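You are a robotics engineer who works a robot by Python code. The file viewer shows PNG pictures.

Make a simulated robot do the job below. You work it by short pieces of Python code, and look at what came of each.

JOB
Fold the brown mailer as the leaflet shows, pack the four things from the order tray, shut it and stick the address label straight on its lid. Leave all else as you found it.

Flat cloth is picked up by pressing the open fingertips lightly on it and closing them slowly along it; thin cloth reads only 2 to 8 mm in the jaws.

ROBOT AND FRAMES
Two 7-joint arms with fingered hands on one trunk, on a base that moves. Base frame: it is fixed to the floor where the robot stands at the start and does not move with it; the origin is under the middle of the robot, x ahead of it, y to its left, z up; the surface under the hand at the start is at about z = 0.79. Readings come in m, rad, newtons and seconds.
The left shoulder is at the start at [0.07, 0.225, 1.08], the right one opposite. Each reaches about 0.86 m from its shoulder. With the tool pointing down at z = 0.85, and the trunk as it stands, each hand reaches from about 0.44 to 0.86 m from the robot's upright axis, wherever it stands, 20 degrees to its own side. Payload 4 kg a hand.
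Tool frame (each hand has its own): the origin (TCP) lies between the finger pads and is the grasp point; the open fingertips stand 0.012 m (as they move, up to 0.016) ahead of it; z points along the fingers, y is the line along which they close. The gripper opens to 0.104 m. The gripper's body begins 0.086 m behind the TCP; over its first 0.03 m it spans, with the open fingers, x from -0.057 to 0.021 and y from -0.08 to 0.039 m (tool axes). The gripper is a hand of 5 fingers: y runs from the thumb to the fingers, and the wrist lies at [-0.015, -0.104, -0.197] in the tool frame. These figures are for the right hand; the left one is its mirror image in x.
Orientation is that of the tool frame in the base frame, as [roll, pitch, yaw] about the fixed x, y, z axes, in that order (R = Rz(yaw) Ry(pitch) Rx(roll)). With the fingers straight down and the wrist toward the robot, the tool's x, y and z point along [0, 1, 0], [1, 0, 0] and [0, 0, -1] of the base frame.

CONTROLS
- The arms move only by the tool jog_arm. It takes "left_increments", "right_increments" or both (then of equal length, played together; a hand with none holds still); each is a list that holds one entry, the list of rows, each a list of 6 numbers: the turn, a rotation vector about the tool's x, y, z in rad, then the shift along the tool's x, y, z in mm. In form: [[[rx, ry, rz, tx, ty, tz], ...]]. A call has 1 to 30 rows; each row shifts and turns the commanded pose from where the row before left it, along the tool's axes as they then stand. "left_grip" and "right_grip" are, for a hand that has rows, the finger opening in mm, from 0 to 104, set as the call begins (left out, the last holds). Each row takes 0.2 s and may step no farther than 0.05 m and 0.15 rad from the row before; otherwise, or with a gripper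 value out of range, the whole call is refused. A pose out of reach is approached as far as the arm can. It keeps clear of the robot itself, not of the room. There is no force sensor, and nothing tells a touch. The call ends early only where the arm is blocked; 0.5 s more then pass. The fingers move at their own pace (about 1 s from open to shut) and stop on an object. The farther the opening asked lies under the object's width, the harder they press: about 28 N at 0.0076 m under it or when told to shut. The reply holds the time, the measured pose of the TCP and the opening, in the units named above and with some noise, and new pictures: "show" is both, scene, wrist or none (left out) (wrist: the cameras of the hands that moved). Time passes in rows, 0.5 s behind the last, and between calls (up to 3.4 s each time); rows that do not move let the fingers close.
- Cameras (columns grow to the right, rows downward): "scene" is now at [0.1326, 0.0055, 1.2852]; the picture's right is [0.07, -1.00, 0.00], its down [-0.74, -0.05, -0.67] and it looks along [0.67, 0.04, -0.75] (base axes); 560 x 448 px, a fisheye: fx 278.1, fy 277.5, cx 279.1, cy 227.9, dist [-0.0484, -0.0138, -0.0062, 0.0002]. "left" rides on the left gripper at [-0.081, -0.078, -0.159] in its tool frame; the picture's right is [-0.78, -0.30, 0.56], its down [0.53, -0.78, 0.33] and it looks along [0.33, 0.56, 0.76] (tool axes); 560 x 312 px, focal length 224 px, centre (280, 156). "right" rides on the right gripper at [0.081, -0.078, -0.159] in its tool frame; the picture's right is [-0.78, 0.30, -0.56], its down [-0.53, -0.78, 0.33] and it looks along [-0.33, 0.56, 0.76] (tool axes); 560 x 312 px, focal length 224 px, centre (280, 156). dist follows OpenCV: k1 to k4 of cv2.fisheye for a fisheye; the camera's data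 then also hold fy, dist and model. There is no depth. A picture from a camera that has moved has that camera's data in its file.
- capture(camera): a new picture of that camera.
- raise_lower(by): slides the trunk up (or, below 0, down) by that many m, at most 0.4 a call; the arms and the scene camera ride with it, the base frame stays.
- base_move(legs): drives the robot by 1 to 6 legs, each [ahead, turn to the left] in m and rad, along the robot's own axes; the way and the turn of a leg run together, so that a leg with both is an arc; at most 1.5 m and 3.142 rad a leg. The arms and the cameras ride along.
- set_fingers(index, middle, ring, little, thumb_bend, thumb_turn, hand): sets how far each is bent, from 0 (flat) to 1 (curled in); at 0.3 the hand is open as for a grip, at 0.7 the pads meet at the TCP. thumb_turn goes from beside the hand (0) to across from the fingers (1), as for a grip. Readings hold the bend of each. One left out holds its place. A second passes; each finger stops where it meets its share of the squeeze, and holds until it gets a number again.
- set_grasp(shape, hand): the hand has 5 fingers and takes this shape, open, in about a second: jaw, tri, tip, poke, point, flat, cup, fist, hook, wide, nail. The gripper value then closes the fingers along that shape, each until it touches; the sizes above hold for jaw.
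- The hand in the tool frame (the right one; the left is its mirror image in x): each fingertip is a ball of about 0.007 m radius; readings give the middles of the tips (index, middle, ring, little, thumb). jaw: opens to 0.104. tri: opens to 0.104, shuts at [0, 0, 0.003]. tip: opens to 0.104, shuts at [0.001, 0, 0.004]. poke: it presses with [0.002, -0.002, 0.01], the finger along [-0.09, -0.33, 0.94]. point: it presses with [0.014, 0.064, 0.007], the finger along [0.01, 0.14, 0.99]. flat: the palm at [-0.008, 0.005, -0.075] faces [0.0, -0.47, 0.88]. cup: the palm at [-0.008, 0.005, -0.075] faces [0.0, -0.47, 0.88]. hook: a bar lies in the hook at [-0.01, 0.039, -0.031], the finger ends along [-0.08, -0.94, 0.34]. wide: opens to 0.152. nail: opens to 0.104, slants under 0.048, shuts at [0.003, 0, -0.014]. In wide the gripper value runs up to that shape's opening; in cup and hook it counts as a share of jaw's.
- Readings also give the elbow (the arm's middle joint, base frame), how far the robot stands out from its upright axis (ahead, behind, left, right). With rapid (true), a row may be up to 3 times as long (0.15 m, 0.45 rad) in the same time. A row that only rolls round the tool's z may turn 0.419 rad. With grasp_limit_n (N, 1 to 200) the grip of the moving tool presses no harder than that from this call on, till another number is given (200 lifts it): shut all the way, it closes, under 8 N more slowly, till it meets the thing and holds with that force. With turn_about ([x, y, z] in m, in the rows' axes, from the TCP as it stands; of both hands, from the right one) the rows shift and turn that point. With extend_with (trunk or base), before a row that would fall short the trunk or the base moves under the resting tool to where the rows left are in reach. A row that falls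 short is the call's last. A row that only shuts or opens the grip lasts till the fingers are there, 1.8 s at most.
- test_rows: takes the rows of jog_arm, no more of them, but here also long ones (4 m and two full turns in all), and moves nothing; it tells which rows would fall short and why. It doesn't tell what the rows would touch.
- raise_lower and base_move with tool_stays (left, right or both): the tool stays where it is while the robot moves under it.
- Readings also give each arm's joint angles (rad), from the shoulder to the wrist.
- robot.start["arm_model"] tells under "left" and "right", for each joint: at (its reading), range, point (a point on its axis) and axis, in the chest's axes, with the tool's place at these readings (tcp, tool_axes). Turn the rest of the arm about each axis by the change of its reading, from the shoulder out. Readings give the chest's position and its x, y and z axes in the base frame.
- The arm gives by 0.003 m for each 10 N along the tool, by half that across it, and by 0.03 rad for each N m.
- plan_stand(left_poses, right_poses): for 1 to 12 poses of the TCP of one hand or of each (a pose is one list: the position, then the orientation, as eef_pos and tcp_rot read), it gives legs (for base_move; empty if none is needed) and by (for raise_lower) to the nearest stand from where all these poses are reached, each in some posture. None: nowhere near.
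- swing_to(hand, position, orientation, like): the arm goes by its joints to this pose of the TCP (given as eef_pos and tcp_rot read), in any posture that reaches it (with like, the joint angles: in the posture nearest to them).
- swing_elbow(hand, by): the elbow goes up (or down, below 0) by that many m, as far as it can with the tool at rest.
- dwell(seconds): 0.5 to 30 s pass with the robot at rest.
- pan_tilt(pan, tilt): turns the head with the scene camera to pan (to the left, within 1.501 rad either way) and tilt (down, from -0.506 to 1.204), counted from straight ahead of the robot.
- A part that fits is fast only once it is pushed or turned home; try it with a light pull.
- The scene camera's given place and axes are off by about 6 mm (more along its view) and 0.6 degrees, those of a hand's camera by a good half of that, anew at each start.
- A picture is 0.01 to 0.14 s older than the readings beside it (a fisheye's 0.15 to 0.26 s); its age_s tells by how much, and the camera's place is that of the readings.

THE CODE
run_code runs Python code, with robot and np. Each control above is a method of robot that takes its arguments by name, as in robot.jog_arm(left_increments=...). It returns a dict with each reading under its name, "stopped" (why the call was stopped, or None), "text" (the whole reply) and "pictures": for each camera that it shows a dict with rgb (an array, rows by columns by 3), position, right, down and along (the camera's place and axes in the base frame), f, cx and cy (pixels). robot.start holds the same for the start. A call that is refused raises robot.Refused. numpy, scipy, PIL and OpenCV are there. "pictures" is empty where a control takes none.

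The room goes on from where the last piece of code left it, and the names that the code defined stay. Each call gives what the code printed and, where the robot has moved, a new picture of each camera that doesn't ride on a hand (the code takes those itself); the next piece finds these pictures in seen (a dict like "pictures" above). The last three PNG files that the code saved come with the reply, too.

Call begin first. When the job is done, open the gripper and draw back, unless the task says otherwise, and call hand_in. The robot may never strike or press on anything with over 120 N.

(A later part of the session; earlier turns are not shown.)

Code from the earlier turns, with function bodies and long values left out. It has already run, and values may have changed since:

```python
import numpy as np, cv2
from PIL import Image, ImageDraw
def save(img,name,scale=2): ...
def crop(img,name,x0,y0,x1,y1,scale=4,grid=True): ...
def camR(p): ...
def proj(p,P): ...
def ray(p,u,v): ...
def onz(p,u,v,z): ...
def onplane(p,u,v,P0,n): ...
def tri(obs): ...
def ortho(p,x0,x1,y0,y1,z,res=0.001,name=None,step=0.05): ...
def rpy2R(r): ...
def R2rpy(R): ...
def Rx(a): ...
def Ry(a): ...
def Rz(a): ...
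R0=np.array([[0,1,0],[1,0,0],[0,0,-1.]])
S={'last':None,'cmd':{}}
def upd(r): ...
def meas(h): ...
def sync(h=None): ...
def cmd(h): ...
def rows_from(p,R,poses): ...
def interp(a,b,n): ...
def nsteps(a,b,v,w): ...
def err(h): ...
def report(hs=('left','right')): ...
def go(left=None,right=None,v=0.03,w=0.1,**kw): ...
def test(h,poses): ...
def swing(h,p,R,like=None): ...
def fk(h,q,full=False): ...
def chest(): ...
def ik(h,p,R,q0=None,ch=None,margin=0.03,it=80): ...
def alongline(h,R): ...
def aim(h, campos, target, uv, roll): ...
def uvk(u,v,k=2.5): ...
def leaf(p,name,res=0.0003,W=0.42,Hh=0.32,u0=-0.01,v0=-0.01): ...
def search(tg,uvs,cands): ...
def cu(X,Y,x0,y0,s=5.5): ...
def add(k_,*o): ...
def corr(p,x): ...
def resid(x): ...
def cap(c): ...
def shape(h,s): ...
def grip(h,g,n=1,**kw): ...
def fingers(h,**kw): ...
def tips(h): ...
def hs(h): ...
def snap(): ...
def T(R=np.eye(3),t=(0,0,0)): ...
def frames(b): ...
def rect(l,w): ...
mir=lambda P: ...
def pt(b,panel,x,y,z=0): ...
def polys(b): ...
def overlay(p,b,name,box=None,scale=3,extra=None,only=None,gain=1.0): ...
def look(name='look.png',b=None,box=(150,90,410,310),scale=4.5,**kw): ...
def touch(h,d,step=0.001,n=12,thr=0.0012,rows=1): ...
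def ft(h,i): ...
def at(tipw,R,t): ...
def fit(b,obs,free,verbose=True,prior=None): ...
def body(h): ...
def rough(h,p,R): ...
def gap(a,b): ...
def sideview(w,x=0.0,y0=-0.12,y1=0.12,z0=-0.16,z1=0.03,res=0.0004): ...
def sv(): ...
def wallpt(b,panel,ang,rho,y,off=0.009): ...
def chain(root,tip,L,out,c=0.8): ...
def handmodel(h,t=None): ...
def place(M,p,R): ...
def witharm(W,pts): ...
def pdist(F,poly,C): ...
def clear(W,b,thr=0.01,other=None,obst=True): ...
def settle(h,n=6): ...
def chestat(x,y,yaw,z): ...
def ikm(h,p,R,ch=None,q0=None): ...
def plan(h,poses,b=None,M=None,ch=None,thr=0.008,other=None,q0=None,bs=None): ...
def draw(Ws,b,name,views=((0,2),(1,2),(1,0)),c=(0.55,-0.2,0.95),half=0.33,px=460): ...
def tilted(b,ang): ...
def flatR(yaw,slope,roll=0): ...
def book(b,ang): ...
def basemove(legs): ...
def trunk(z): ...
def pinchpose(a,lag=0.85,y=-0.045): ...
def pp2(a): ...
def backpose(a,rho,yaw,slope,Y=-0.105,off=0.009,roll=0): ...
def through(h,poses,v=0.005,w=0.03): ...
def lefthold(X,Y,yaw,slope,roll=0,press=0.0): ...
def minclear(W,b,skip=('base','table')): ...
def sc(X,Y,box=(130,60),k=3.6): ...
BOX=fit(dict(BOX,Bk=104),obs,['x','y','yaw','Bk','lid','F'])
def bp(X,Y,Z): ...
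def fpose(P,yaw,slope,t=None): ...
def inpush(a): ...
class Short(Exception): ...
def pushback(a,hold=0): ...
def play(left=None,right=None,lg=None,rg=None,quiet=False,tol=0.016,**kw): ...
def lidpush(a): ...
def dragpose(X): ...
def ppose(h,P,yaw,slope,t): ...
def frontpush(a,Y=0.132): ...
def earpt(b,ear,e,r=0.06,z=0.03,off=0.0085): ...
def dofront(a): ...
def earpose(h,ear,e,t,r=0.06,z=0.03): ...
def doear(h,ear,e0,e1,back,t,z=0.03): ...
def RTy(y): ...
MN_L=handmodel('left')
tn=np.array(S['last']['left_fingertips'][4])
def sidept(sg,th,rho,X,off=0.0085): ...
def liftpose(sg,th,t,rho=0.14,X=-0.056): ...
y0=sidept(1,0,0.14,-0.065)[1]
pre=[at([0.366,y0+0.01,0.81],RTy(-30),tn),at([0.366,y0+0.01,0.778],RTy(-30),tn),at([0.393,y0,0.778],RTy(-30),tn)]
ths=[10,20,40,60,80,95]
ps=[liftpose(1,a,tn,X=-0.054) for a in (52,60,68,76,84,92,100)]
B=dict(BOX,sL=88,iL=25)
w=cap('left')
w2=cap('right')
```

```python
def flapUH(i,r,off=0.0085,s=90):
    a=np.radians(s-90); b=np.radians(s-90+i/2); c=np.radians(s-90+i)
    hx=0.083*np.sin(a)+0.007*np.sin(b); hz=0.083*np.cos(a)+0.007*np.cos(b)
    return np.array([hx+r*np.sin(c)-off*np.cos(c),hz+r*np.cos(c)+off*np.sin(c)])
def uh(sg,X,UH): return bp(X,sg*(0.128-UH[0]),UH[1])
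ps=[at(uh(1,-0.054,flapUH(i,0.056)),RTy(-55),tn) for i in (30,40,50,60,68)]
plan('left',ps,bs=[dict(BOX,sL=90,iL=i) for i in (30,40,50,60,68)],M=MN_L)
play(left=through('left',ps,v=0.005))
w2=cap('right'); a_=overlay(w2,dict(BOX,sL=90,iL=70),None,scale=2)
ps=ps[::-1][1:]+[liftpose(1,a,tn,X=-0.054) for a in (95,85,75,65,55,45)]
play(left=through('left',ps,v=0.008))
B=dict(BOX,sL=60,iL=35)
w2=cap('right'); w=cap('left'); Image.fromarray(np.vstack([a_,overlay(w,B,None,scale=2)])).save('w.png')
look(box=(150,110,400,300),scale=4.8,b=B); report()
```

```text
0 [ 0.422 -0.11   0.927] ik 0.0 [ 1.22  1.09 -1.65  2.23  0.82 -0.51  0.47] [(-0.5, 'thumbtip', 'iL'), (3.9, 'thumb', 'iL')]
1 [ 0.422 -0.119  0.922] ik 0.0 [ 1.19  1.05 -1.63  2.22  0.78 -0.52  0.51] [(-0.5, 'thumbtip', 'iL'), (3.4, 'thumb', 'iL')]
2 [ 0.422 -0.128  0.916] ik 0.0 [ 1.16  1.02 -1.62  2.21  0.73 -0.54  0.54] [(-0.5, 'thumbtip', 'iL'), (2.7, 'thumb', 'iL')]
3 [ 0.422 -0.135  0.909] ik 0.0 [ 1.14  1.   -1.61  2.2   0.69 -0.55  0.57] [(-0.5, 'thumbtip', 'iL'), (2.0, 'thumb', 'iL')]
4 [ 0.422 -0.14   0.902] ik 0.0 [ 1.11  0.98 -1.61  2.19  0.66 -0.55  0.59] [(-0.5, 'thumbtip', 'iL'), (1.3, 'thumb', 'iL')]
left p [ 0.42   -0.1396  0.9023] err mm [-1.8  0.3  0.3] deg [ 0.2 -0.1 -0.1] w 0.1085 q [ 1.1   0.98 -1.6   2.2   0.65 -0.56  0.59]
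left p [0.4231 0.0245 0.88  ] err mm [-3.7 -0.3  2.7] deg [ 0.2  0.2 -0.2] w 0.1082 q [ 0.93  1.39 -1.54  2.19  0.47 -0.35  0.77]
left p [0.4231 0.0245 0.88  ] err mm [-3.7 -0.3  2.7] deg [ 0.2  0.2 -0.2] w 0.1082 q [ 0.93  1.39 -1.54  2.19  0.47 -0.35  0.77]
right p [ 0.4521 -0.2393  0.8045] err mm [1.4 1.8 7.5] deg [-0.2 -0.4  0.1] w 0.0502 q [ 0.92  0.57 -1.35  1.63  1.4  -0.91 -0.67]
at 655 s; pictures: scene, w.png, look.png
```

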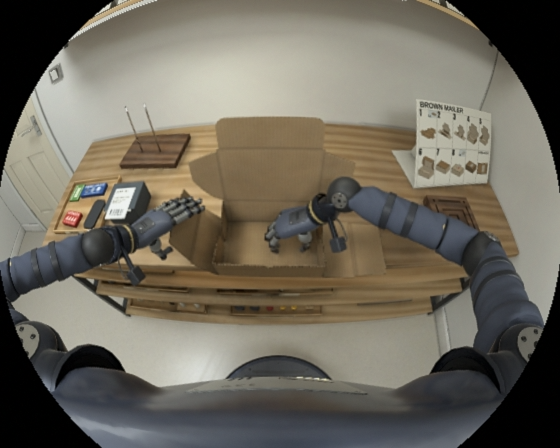

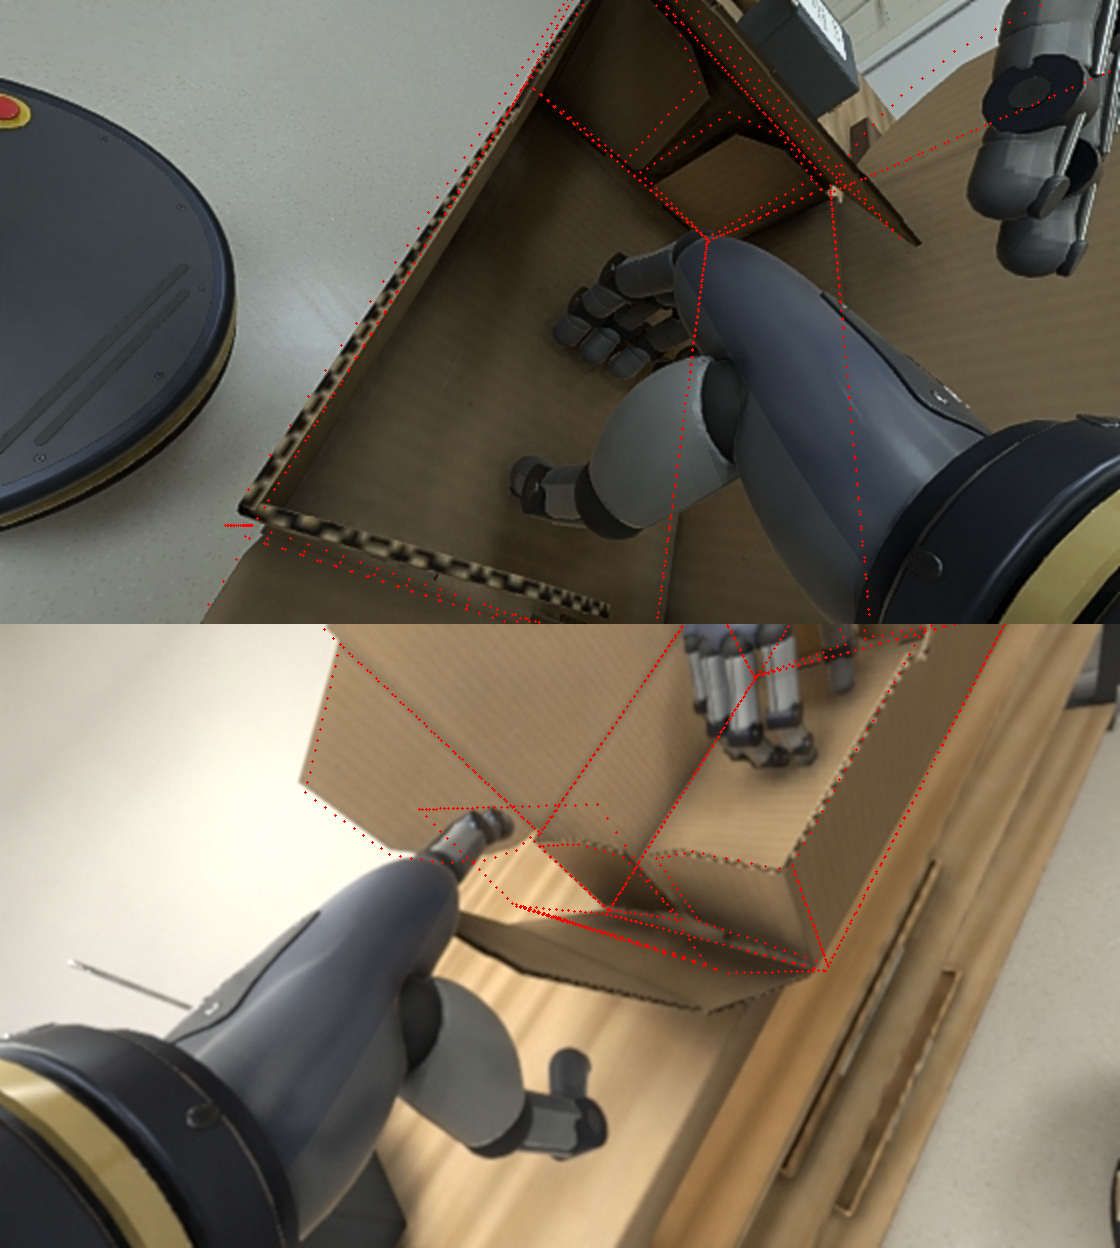

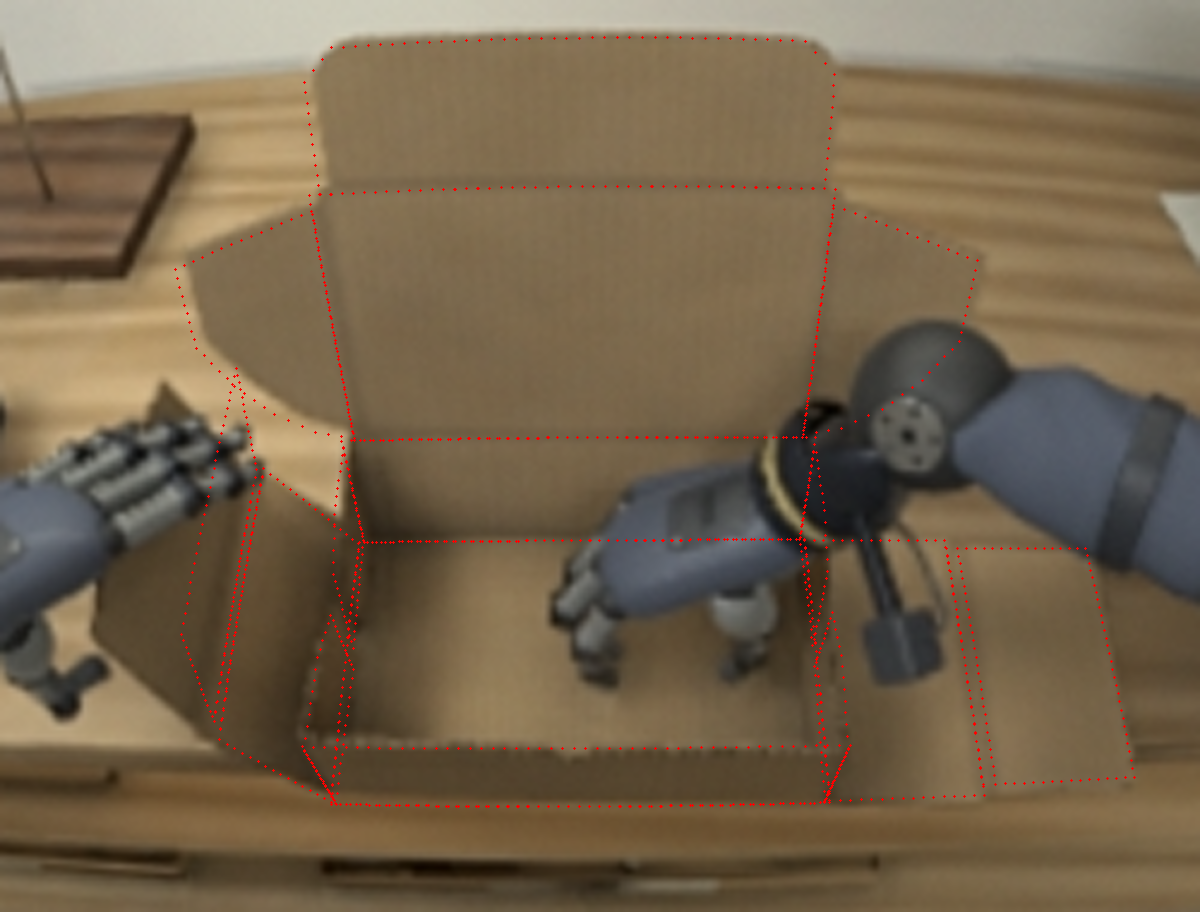

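```python
pl,Rl=cmd('left'); print(tips('left'))
def RB(sg,a): return Rz(-sg*90+BOX['yaw'])@Ry(-a)@R0
ps=[(pl+[0,0.003,0.04],Rl),(pl+[0.0,0.06,0.05],Rl),(np.array([0.43,0.13,0.92]),RB(1,25))]
B=dict(BOX,sL=53,iL=18)
plan('left',ps,b=B,M=MN_L); print(test('left',ps))
play(left=through('left',ps,v=0.012,w=0.06))
shape('left','tri'); hs('left')
s=cap('scene'); w=cap('left'); overlay(w,B,'w.png',scale=2)
overlay(s,B,'look.png',(150,110,400,300),4.8)
```

```text
[[ 0.485  -0.0365  0.9292]
 [ 0.5083 -0.0244  0.9248]
 [ 0.5141 -0.0023  0.9278]
 [ 0.5065  0.0287  0.9343]
 [ 0.3986  0.0399  0.8884]]
0 [0.427 0.028 0.917] ik 0.0 [ 1.07  1.44 -1.56  2.24  0.69 -0.39  0.62] []
1 [0.427 0.085 0.927] ik 0.0 [ 1.15  1.57 -1.61  2.17  1.25 -0.28  0.05] []
2 [0.43 0.13 0.92] ik 0.0 [ 1.17  1.29 -1.58  1.41  2.68 -1.27 -1.87] []
every row is in reach
left fingertips at the last pose, as now bent (base frame): [[0.416, 0.053, 0.984], [0.439, 0.042, 0.983], [0.46, 0.051, 0.984], [0.481, 0.077, 0.986], [0.425, 0.16, 0.924]]
left p [0.428  0.1295 0.9207] err mm [-2.  -0.5  0.7] deg [-0.   0.1  0.3] w 0.1082 q [ 1.13  1.3  -1.53  1.42  2.67 -1.27 -1.86]
tri 0.0972 [0.28, 0.29, 0.92, 0.91, 0.34, 0.99] 
   [[-0.0087, 0.062, 0.0029], [0.0092, 0.0594, 0.0043], [0.0253, -0.0062, -0.0507], [0.0369, -0.0072, -0.054], [-0.0002, -0.0568, 0.0018]]
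at 662 s; pictures: scene, w.png, look.png
```

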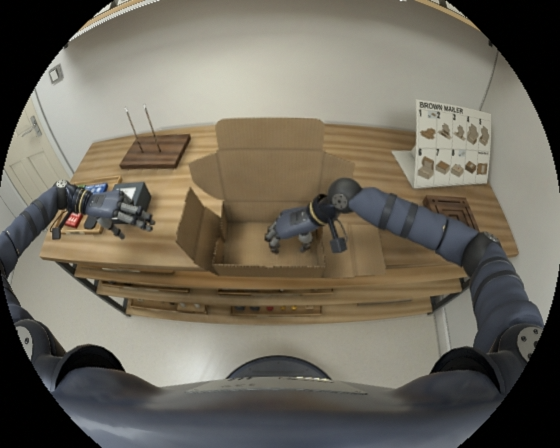

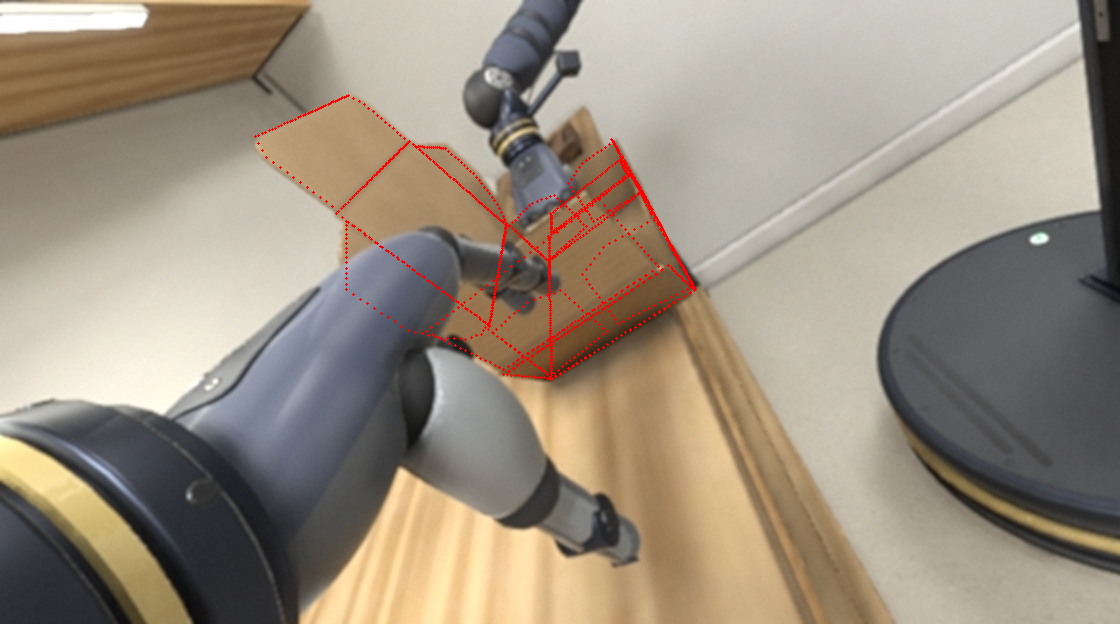

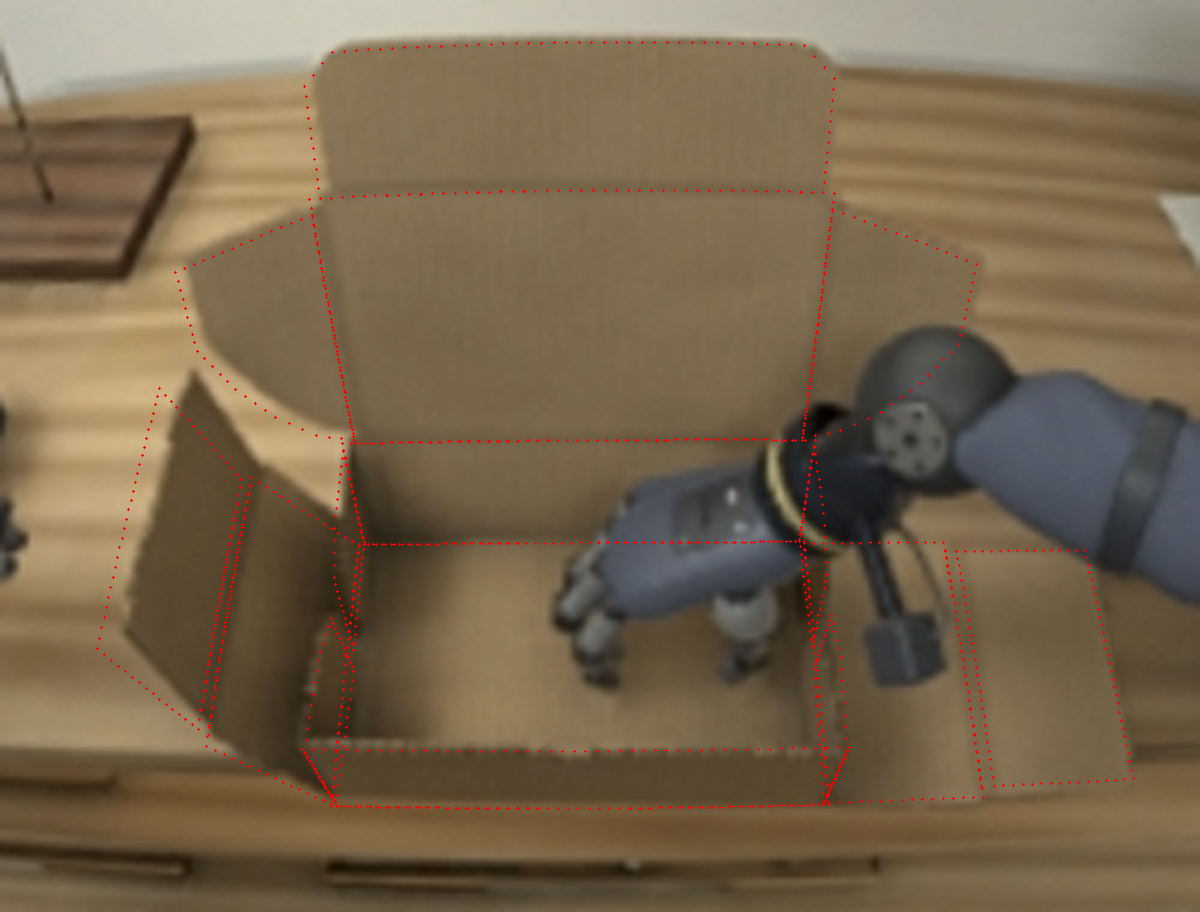

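```python
shape('left','jaw'); grip('left',104,2); hs('left')
def fit2(b,obs,free):
    o=[]
    for p,panel,lx,ly,u,v in obs:
        d=[np.linalg.norm(proj(p,pt(b,panel,lx,s_*ly))[0]-[u,v]) for s_ in (1,-1)]
        o.append((p,panel,lx,ly*(1 if d[0]<=d[1] else -1),u,v))
    return fit(b,o,free)
c_=lambda X,Y: cu(X,Y,150,110,4.8)
obs=[(s,'F',0.083,0.1245,*c_(304,738)),(s,'F',0.083,0.1245,*c_(848,748)),(s,'iL',0.081,0.078,*c_(124,628)),(s,'iL',0.081,0.078,*c_(193,370)),(s,'sL',0.083,0.082,*c_(213,727)),(s,'sL',0.083,0.082,*c_(262,465)),(s,'iR',0.081,0.078,*c_(1133,779)),(s,'iR',0.081,0.078,*c_(1090,546)),(s,'lid',0.158,0.118,*c_(322,193)),(s,'lid',0.158,0.118,*c_(830,190)),(s,'Bk',0.083,0.1245,*c_(346,436))]
B=fit2(dict(BOX,sL=58,iL=22),obs,['x','y','yaw','F','Bk','sL','iL'])
overlay(s,B,'look.png',(150,110,400,300),4.8)
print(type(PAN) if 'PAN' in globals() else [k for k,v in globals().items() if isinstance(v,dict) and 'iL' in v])
```

```text
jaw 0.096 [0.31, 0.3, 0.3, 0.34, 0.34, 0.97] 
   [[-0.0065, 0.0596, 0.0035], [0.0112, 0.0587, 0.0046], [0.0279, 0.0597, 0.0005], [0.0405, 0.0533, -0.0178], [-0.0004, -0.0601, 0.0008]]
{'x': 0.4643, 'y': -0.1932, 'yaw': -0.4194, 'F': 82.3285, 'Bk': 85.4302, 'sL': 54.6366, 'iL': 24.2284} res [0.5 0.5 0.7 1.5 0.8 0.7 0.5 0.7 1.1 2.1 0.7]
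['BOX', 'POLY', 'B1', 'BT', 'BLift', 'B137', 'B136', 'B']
at 666 s; pictures: scene, look.png
```

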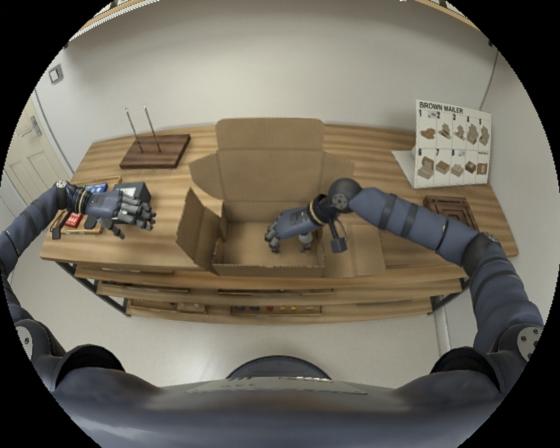

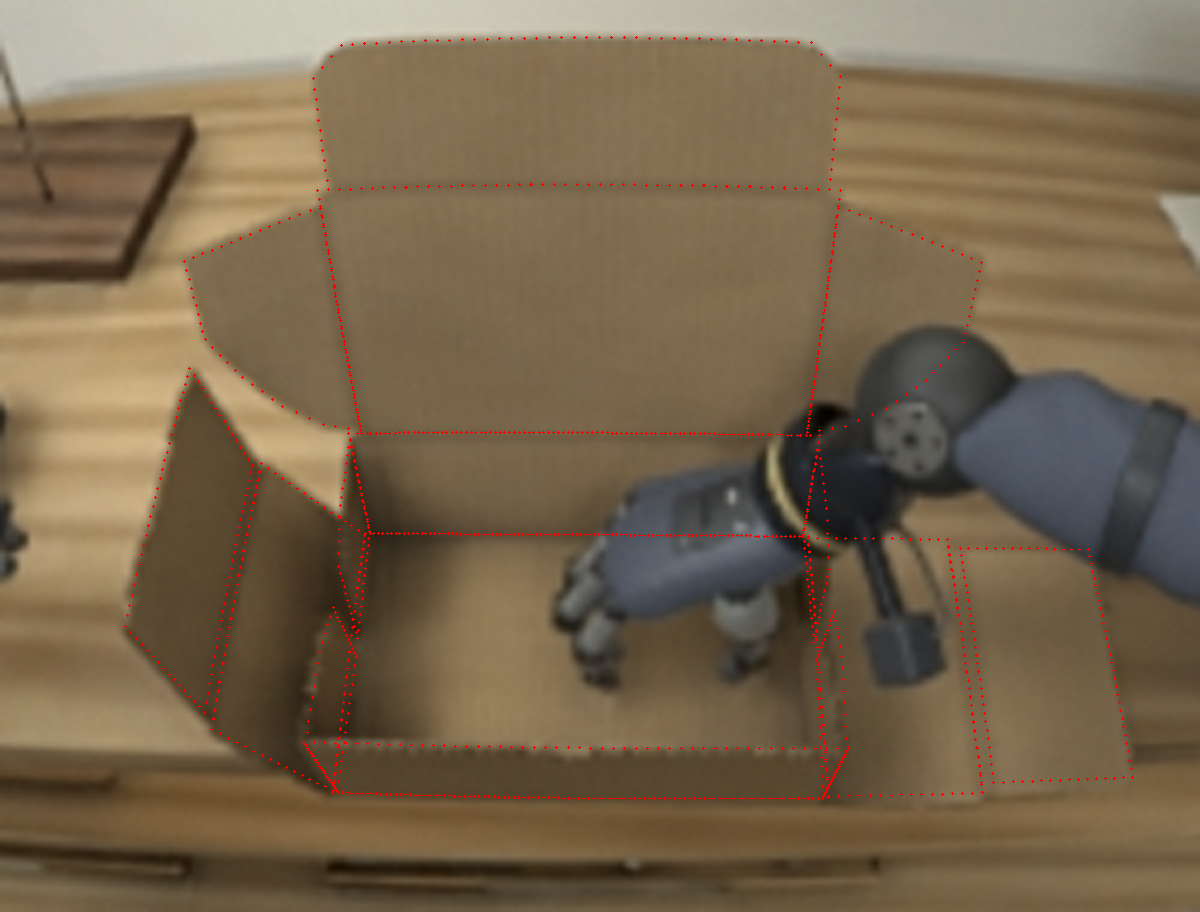

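```python
BOX.update(x=0.4625,y=-0.193,yaw=-0.4,F=84,Bk=85,sL=55,iL=24)
MJ_L=handmodel('left')
def p1pose(sg,s_,i,a=35,r=0.06,X=-0.012,back=0.0):
    F=flapUH(i,r,s=s_)-[back,0]; return at(uh(sg,X,F),RB(sg,a),np.array([0,0.0595,0.003]))
def p2pose(sg,i,r,ht,X=-0.012,uT=-0.010):
    F=flapUH(i,r); T_=np.array([uT,ht]); d=F-T_; a=np.degrees(np.arctan2(d[1],d[0])); g=np.linalg.norm(d)*1000-15
    return at(uh(sg,X,(F+T_)/2),RB(sg,a),np.array([0,0,0.003])),g,a
ST1=[(55,24),(65,32),(75,40),(85,48),(90,56),(90,68),(90,80),(90,92)]
ps=[p1pose(1,55,24,back=0.03)]+[p1pose(1,*k) for k in ST1]
plan('left',ps,bs=[BOX]+[dict(BOX,sL=a,iL=b) for a,b in ST1],M=MJ_L)
ST2=[(95,.06,.035),(110,.06,.034),(125,.059,.033),(140,.058,.032),(155,.056,.031),(168,.055,.03),(180,.054,.03)]
for k in ST2: P,g,a=p2pose(1,*k); print(k,np.round(P[0],3),round(g),round(a))
plan('left',[p2pose(1,*k)[0] for k in ST2],M=MJ_L,b=dict(BOX,sL=0,iL=0,eFL=0,eBL=0),thr=0.004)
print(test('left',ps+[p2pose(1,*k)[0] for k in ST2]))
Wr=place(handmodel('right'),*meas('right')); W_=Wr[0] if isinstance(Wr,tuple) else Wr
print('right hand max y',(W_[:,1]+W_[:,3]).max(), 'flap tip y',uh(1,0,flapUH(90,0.085,0))[1])
```

```text
0 [0.452 0.086 0.892] ik 0.0 [ 1.03  1.13 -1.52  1.25  2.83 -1.31 -2.01] []
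1 [0.452 0.056 0.892] ik 0.0 [ 1.03  1.12 -1.53  1.33  2.82 -1.22 -1.98] [(-0.3, 'indextip', 'iL'), (-0.2, 'middle', 'iL'), (0.1, 'middletip', 'iL'), (0.8, 'ringtip', 'iL'), (3.3, 'ring', 'iL'), (4.1, 'index', 'iL')]
2 [0.452 0.023 0.903] ik 0.0 [ 1.05  1.11 -1.53  1.43  2.81 -1.13 -1.93] [(-0.5, 'middletip', 'iL'), (-0.4, 'indextip', 'iL'), (1.5, 'ringtip', 'iL'), (2.3, 'middle', 'iL'), (6.1, 'index', 'iL'), (6.5, 'ring', 'iL')]
3 [ 0.452 -0.011  0.905] ik 0.0 [ 1.06  1.08 -1.54  1.5   2.79 -1.04 -1.89] [(-1.0, 'middletip', 'iL'), (-0.5, 'indextip', 'iL'), (2.1, 'ringtip', 'iL'), (4.5, 'middle', 'iL'), (7.4, 'index', 'iL')]
4 [ 0.452 -0.044  0.899] ik 0.0 [ 1.06  1.04 -1.54  1.54  2.78 -0.95 -1.87] [(-1.4, 'middletip', 'iL'), (-0.5, 'indextip', 'iL'), (2.4, 'ringtip', 'iL'), (6.2, 'middle', 'iL'), (8.0, 'index', 'iL')]
5 [ 0.451 -0.063  0.89 ] ik 0.0 [ 1.04  1.   -1.55  1.55  2.77 -0.91 -1.87] [(-1.6, 'middletip', 'iL'), (-0.5, 'indextip', 'iL'), (2.5, 'ringtip', 'iL'), (7.1, 'middle', 'iL'), (7.9, 'index', 'iL')]
6 [ 0.451 -0.071  0.879] ik 0.0 [ 1.03  0.97 -1.55  1.53  2.77 -0.89 -1.89] [(-1.7, 'middletip', 'iL'), (-0.5, 'indextip', 'iL'), (2.5, 'ringtip', 'iL'), (7.4, 'index', 'iL'), (7.5, 'middle', 'iL')]
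7 [ 0.451 -0.077  0.867] ik 0.0 [ 1.01  0.95 -1.55  1.51  2.78 -0.88 -1.91] [(-1.8, 'middletip', 'iL'), (-0.4, 'indextip', 'iL'), (2.4, 'ringtip', 'iL'), (6.6, 'index', 'iL'), (7.6, 'middle', 'iL')]
8 [ 0.451 -0.08   0.854] ik 0.0 [ 0.98  0.93 -1.55  1.48  2.78 -0.88 -1.93] [(-1.8, 'middletip', 'iL'), (-0.3, 'indextip', 'iL'), (2.1, 'ringtip', 'iL'), (5.4, 'index', 'iL'), (7.4, 'middle', 'iL')]
(95, 0.06, 0.035) [ 0.451 -0.091  0.857] 79 36
(110, 0.06, 0.034) [ 0.451 -0.091  0.848] 70 28
(125, 0.059, 0.033) [ 0.451 -0.089  0.84 ] 59 21
(140, 0.058, 0.032) [ 0.451 -0.084  0.834] 47 13
(155, 0.056, 0.031) [ 0.451 -0.079  0.829] 34 8
(168, 0.055, 0.03) [ 0.451 -0.073  0.825] 22 3
(180, 0.054, 0.03) [ 0.451 -0.068  0.824] 11 -2
0 [ 0.451 -0.091  0.857] ik 0.0 [ 0.97  0.91 -1.54  1.48  2.8  -0.87 -1.94] []
1 [ 0.451 -0.091  0.848] ik 0.0 [ 1.07  0.91 -1.64  1.54  2.66 -0.77 -1.8 ] []
2 [ 0.451 -0.089  0.84 ] ik 0.0 [ 1.18  0.9  -1.75  1.59  2.53 -0.69 -1.65] []
3 [ 0.451 -0.084  0.834] ik 0.0 [ 1.29  0.87 -1.87  1.63  2.39 -0.63 -1.48] []
4 [ 0.451 -0.079  0.829] ik 0.0 [ 1.38  0.84 -1.98  1.66  2.29 -0.59 -1.34] []
5 [ 0.451 -0.073  0.825] ik 0.0 [ 1.46  0.8  -2.07  1.68  2.2  -0.57 -1.22] []
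6 [ 0.451 -0.068  0.824] ik 0.0 [ 1.54  0.76 -2.16  1.69  2.12 -0.55 -1.1 ] []
every row is in reach
left fingertips at the last pose, as now bent (base frame): [[0.442, -0.126, 0.819], [0.46, -0.126, 0.818], [0.477, -0.128, 0.822], [0.492, -0.126, 0.841], [0.449, -0.008, 0.826]]
right hand max y -0.17604916969991372 flap tip y -0.1549506747261196
at 669 s; pictures: scene
```

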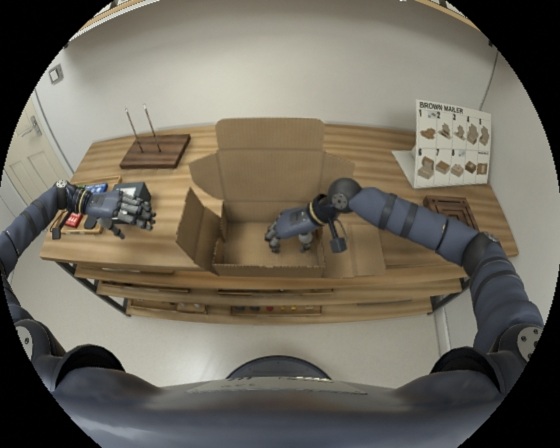

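```python
play(left=through('left',ps[:1],v=0.015,w=0.06),quiet=True)
play(left=through('left',ps[1:],v=0.005))
def view3(B,box=(150,110,400,300),scale=4.8):
    w=cap('left'); w2=cap('right'); s=cap('scene')
    Image.fromarray(np.vstack([overlay(w,B,None,scale=2),overlay(w2,B,None,scale=2)]) if B else np.vstack([np.array(Image.fromarray(x['rgb']).resize((1120,624),Image.BICUBIC)) for x in (w,w2)])).save('w.png')
    if B: overlay(s,B,'look.png',box,scale)
    else: Image.fromarray(s['rgb']).crop(box).resize((int((box[2]-box[0])*scale),int((box[3]-box[1])*scale)),Image.BICUBIC).save('look.png')
    return w,w2,s
w,w2,s=view3(dict(BOX,sL=90,iL=92)); hs('left'); report()
```

```text
left p [ 0.4506 -0.0796  0.8563] err mm [-0.7  0.2  2.2] deg [-0.1  0.1 -0. ] w 0.0959 q [ 0.71  0.89 -1.14  1.49  2.47 -0.97 -1.73]
jaw 0.0959 [0.31, 0.3, 0.3, 0.3, 0.34, 0.97] 
   [[-0.006, 0.0591, 0.0014], [0.0112, 0.0587, 0.0046], [0.0279, 0.0597, 0.0005], [0.043, 0.0565, -0.0189], [-0.0004, -0.0601, 0.0008]]
left p [ 0.4506 -0.0796  0.8563] err mm [-0.7  0.2  2.2] deg [-0.1  0.1 -0. ] w 0.0959 q [ 0.71  0.89 -1.14  1.49  2.47 -0.97 -1.73]
right p [ 0.4526 -0.2385  0.8048] err mm [1.9 2.6 7.8] deg [ 0.3 -0.5 -0. ] w 0.0497 q [ 0.91  0.57 -1.35  1.62  1.41 -0.9  -0.68]
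at 682 s; pictures: scene, w.png, look.png
```

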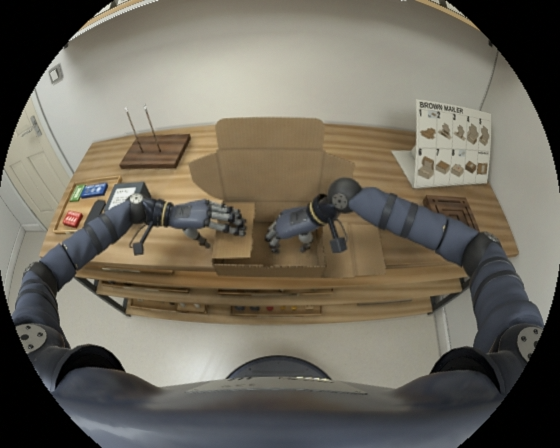

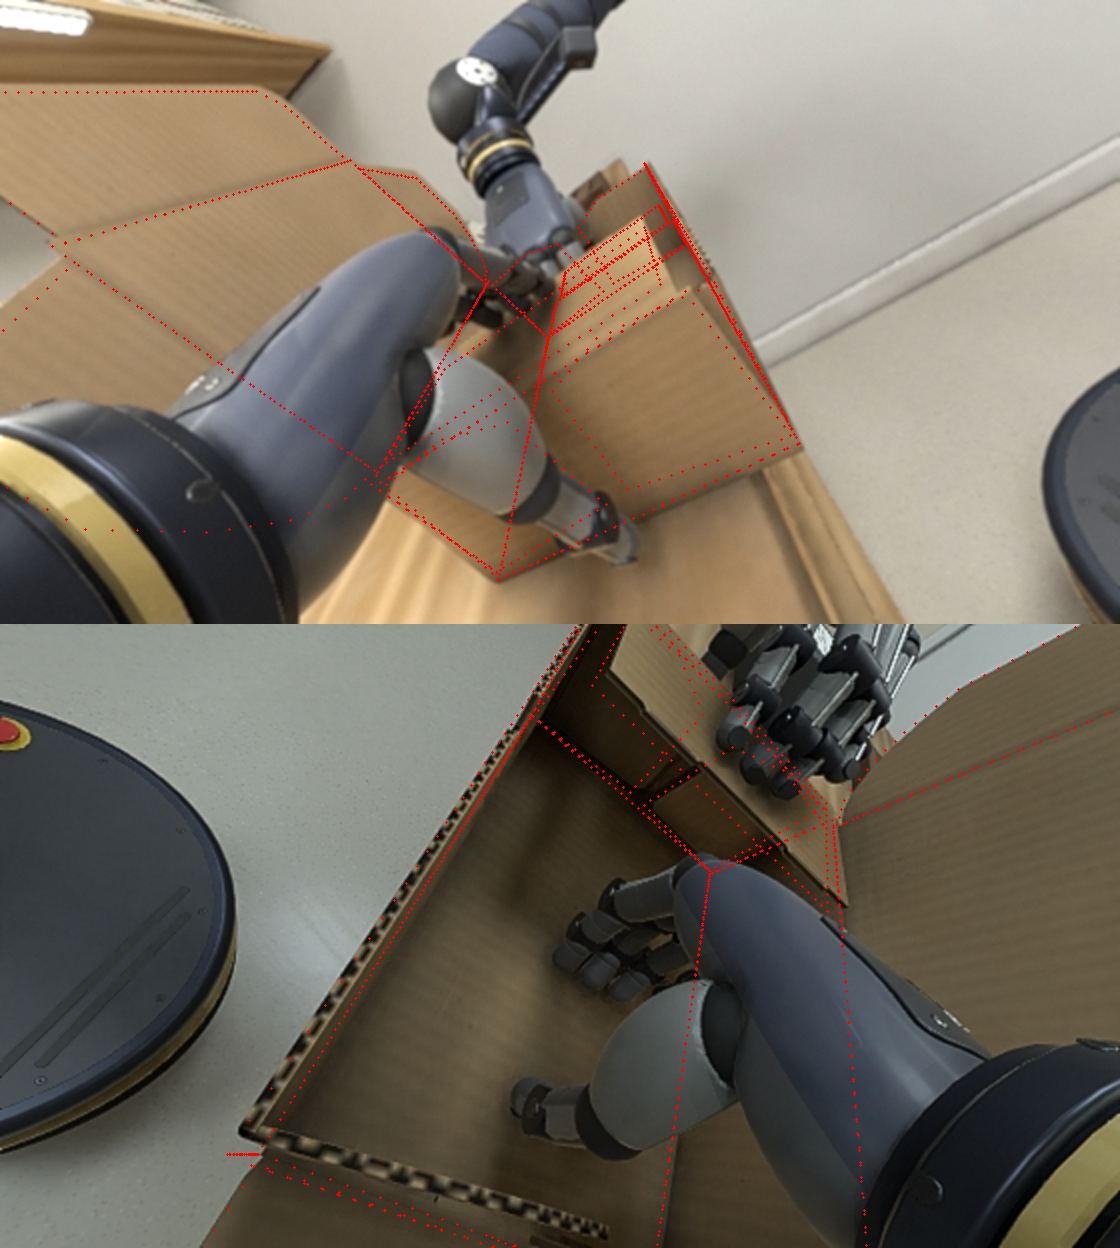

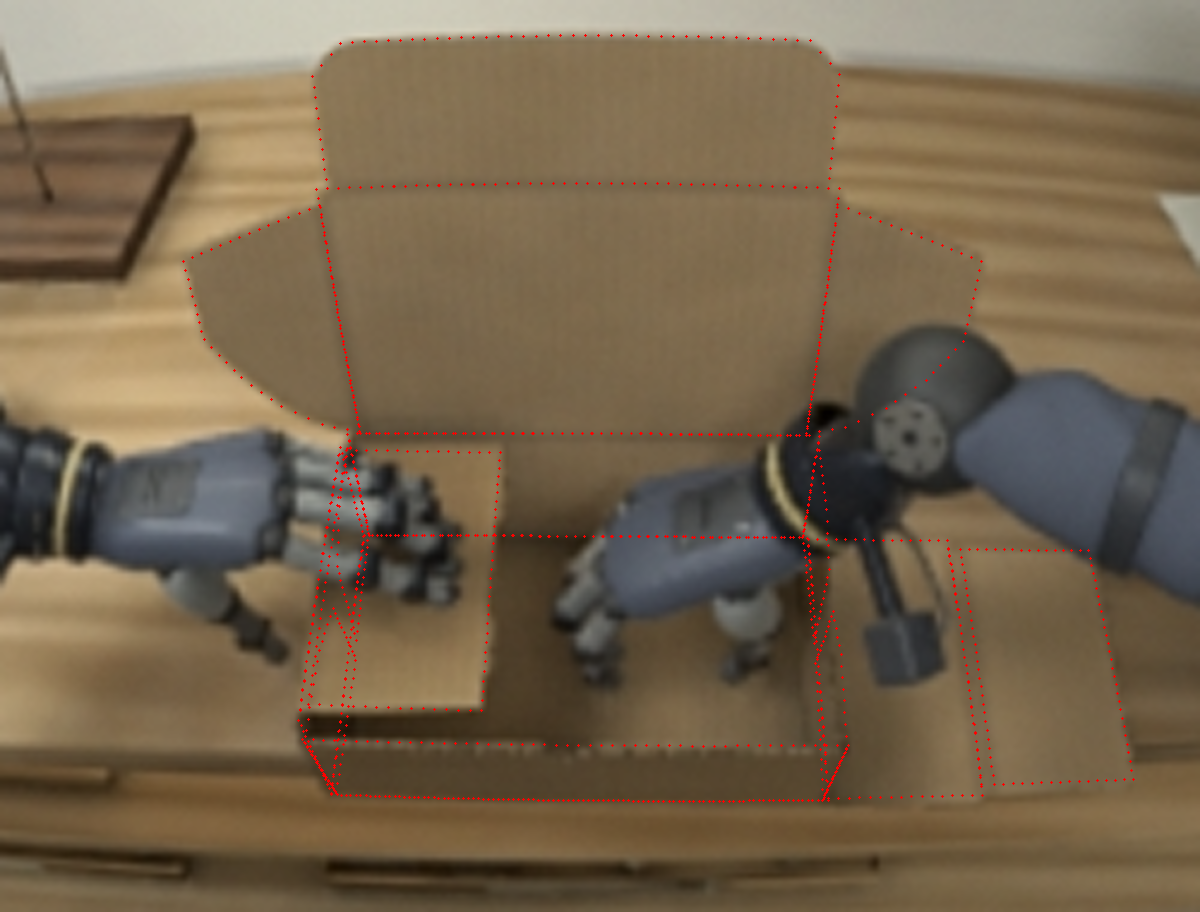

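```python
P,g,a=p2pose(1,*ST2[0]); play(left=through('left',[P],v=0.004),lg=round(g),quiet=True)
for k in ST2[1:5]:
    P,g,a=p2pose(1,*k); play(left=through('left',[P],v=0.004,w=0.04),quiet=True); grip('left',round(g),1)
    print(k,round(g),S['last']['left_gripper_width'],np.round(tips('left')[[0,1,4]],4).tolist())
w,w2,s=view3(dict(BOX,sL=90,iL=155)); hs('left'); report()
```

```text
(110, 0.06, 0.034) 70 0.0904 [[0.4428, -0.1355, 0.8686], [0.4599, -0.1428, 0.8732], [0.4489, -0.0543, 0.8256]]
(125, 0.059, 0.033) 59 0.0904 [[0.4429, -0.1354, 0.8548], [0.46, -0.1431, 0.8584], [0.4488, -0.0503, 0.8237]]
(140, 0.058, 0.032) 47 0.0904 [[0.4436, -0.1346, 0.8418], [0.4606, -0.1428, 0.8444], [0.4497, -0.0462, 0.8221]]
(155, 0.056, 0.031) 34 0.0904 [[0.4444, -0.1288, 0.8316], [0.4616, -0.1368, 0.8333], [0.4503, -0.0384, 0.8209]]
jaw 0.0904 [0.38, 0.32, 0.38, 0.38, 0.38, 0.99] 
   [[-0.006, 0.0484, 0.0049], [0.0113, 0.0565, 0.0043], [0.0281, 0.0489, 0.0001], [0.043, 0.0503, -0.015], [-0.0003, -0.0426, 0.0035]]
left p [ 0.4505 -0.0802  0.83  ] err mm [-0.8 -1.6  1.3] deg [-0.1  0.1  0.2] w 0.0904 q [ 1.04  0.88 -1.49  1.67  1.93 -0.8  -1.14]
right p [ 0.4522 -0.2385  0.8047] err mm [1.5 2.6 7.7] deg [ 0.1 -0.5 -0. ] w 0.0505 q [ 0.92  0.57 -1.35  1.63  1.4  -0.91 -0.67]
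at 709 s; pictures: scene, w.png, look.png
```

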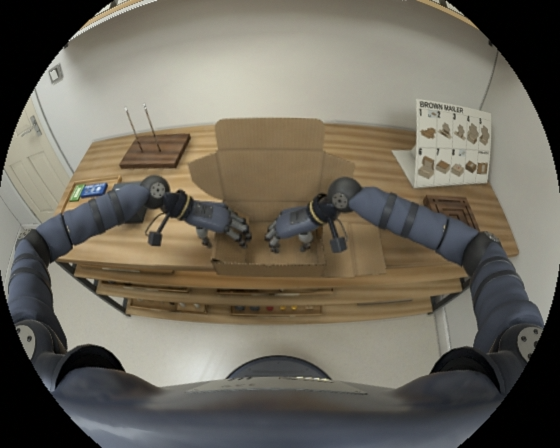

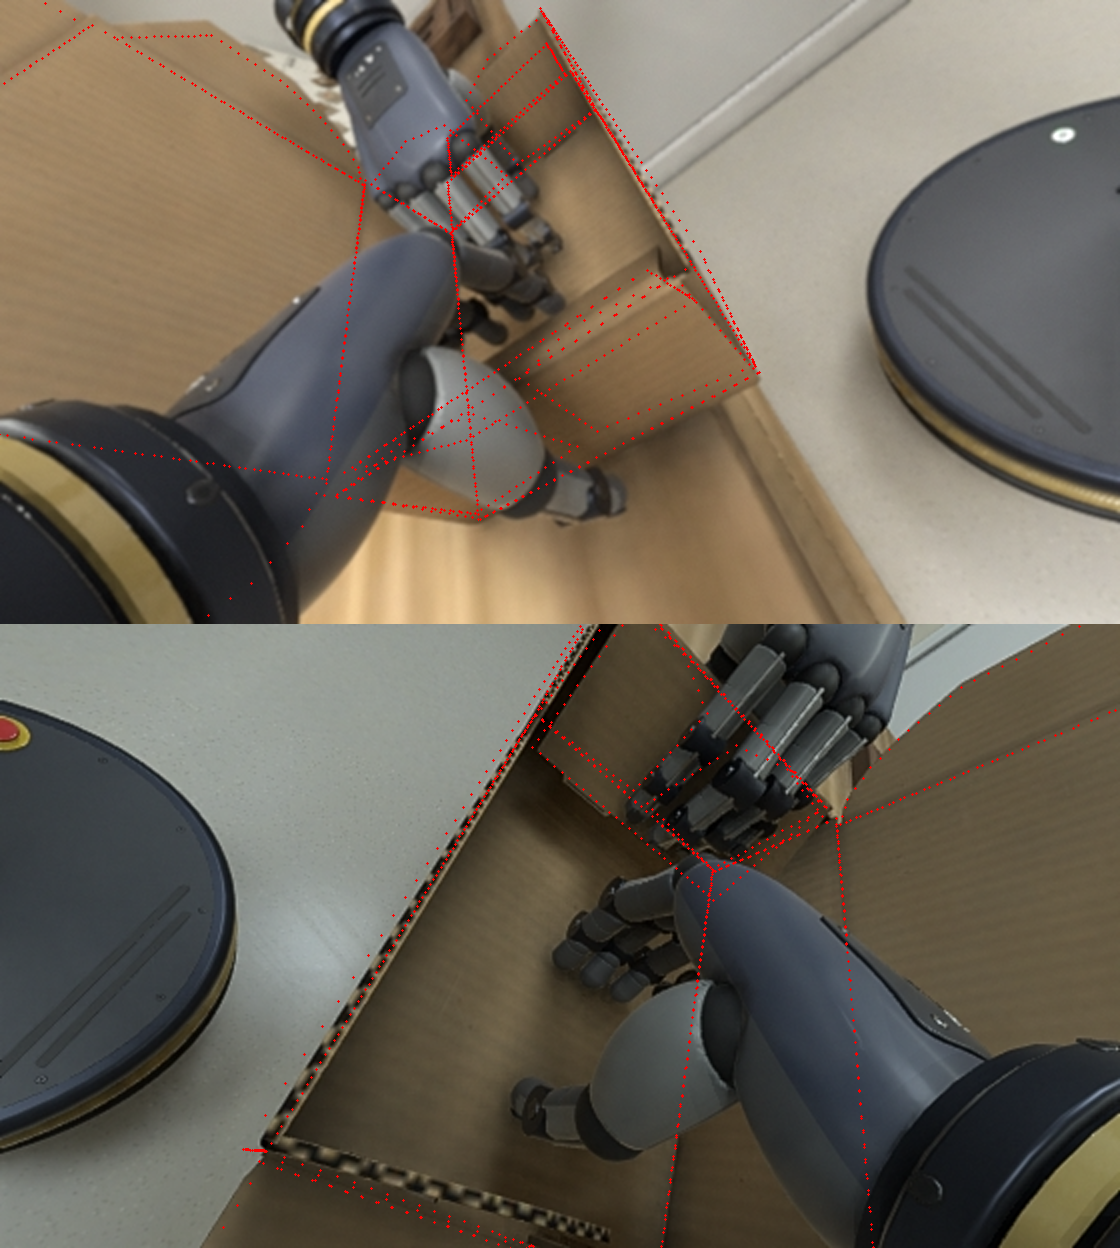

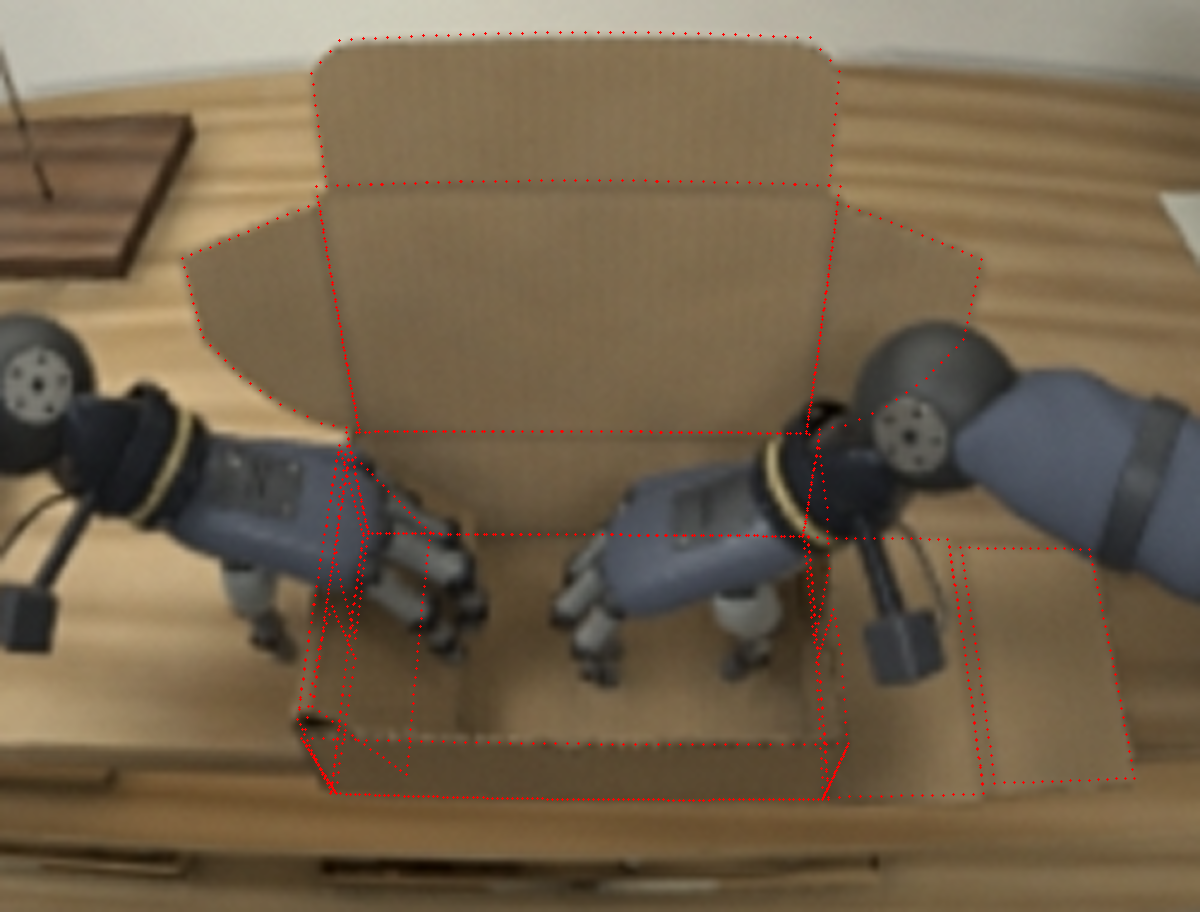

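```python
r=robot.jog_arm(left_increments=[[[0,0,0,0,0,0]]],left_grip=60); upd(r); print(r['text'][:2500]); hs('left')
```

```text
time_s: 716.0
left_eef_pos: [0.4506, -0.0801, 0.83]
left_tcp_rot: [3.008, 0.001, -0.003]
left_gripper_width: 0.0904
left_shape: jaw
left_bend: [0.38, 0.32, 0.38, 0.38, 0.38, 0.99]
left_fingertips: [[-0.006, 0.0484, 0.0049], [0.0113, 0.0565, 0.0043], [0.0281, 0.0489, 0.0001], [0.043, 0.0503, -0.015], [-0.0003, -0.0426, 0.0035]]
left_joint angles: [1.045, 0.881, -1.494, 1.67, 1.929, -0.798, -1.138]
left_elbow: [0.2538, 0.2545, 1.1091]
right_eef_pos: [0.4524, -0.2383, 0.8048]
right_tcp_rot: [3.138, 0.006, 3.117]
right_gripper_width: 0.0503
right_shape: jaw
right_bend: [0.51, 0.51, 0.51, 0.51, 0.51, 1.0]
right_fingertips: [[0.0062, 0.032, 0.004], [-0.0115, 0.0317, 0.0035], [-0.0267, 0.0325, 0.0008], [-0.0419, 0.0352, -0.0123], [0.0001, -0.0332, 0.003]]
right_joint angles: [0.916, 0.571, -1.346, 1.627, 1.407, -0.908, -0.675]
right_elbow: [0.2899, -0.5966, 1.0479]
left joints allow a turn about the tool's z of: [2.443, -0.349]
trunk travel left (down, up): [-0.715, 0.225]
robot x, y, heading: [-0.0139, -0.2107, -0.001]
stands out: [0.532, 0.27, 0.537, 0.46]
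chest position: [-0.0121, -0.2119, 1.2184]
chest axes: [[1.0, 0.0003, 0.0011], [-0.0003, 1.0, -0.0001], [-0.0011, 0.0001, 1.0]]
head pan, tilt: [0.0, 1.0]
jaw 0.0904 [0.38, 0.32, 0.38, 0.38, 0.38, 0.99] 
   [[-0.006, 0.0484, 0.0049], [0.0113, 0.0565, 0.0043], [0.0281, 0.0489, 0.0001], [0.043, 0.0503, -0.015], [-0.0003, -0.0426, 0.0035]]
at 716 s; pictures: scene
```

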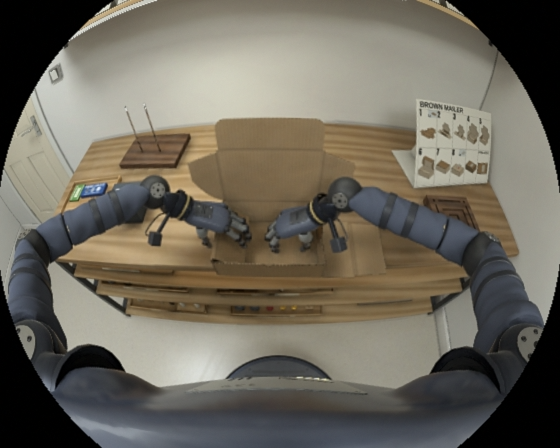

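```python
fingers('left',thumb_bend=0.55); hs('left'); print(np.round(tips('left')[[0,1,4]],4))
fingers('left',index=0.45,middle=0.45,ring=0.45,little=0.45); hs('left'); print(np.round(tips('left')[[0,1,4]],4))
w,w2,s=view3(dict(BOX,sL=90,iL=142))
```

```text
fingers 0.061 [0.38, 0.32, 0.38, 0.38, 0.49, 0.99] 
   [[-0.006, 0.0484, 0.0049], [0.0113, 0.0565, 0.0043], [0.0281, 0.0489, 0.0001], [0.043, 0.0503, -0.015], [-0.0029, -0.0282, 0.0031]]
[[ 0.4444 -0.1287  0.8316]
 [ 0.4616 -0.1367  0.8333]
 [ 0.4477 -0.0526  0.8232]]
fingers 0.0581 [0.4, 0.47, 0.45, 0.45, 0.5, 0.99] 
   [[-0.0066, 0.0451, 0.0049], [0.0115, 0.0373, 0.0033], [0.0279, 0.0391, 0.0007], [0.0422, 0.042, -0.0122], [-0.0026, -0.0269, 0.0025]]
[[ 0.4423 -0.1228  0.8306]
 [ 0.4604 -0.115   0.8312]
 [ 0.4466 -0.0512  0.8234]]
at 721 s; pictures: scene, w.png, look.png
```

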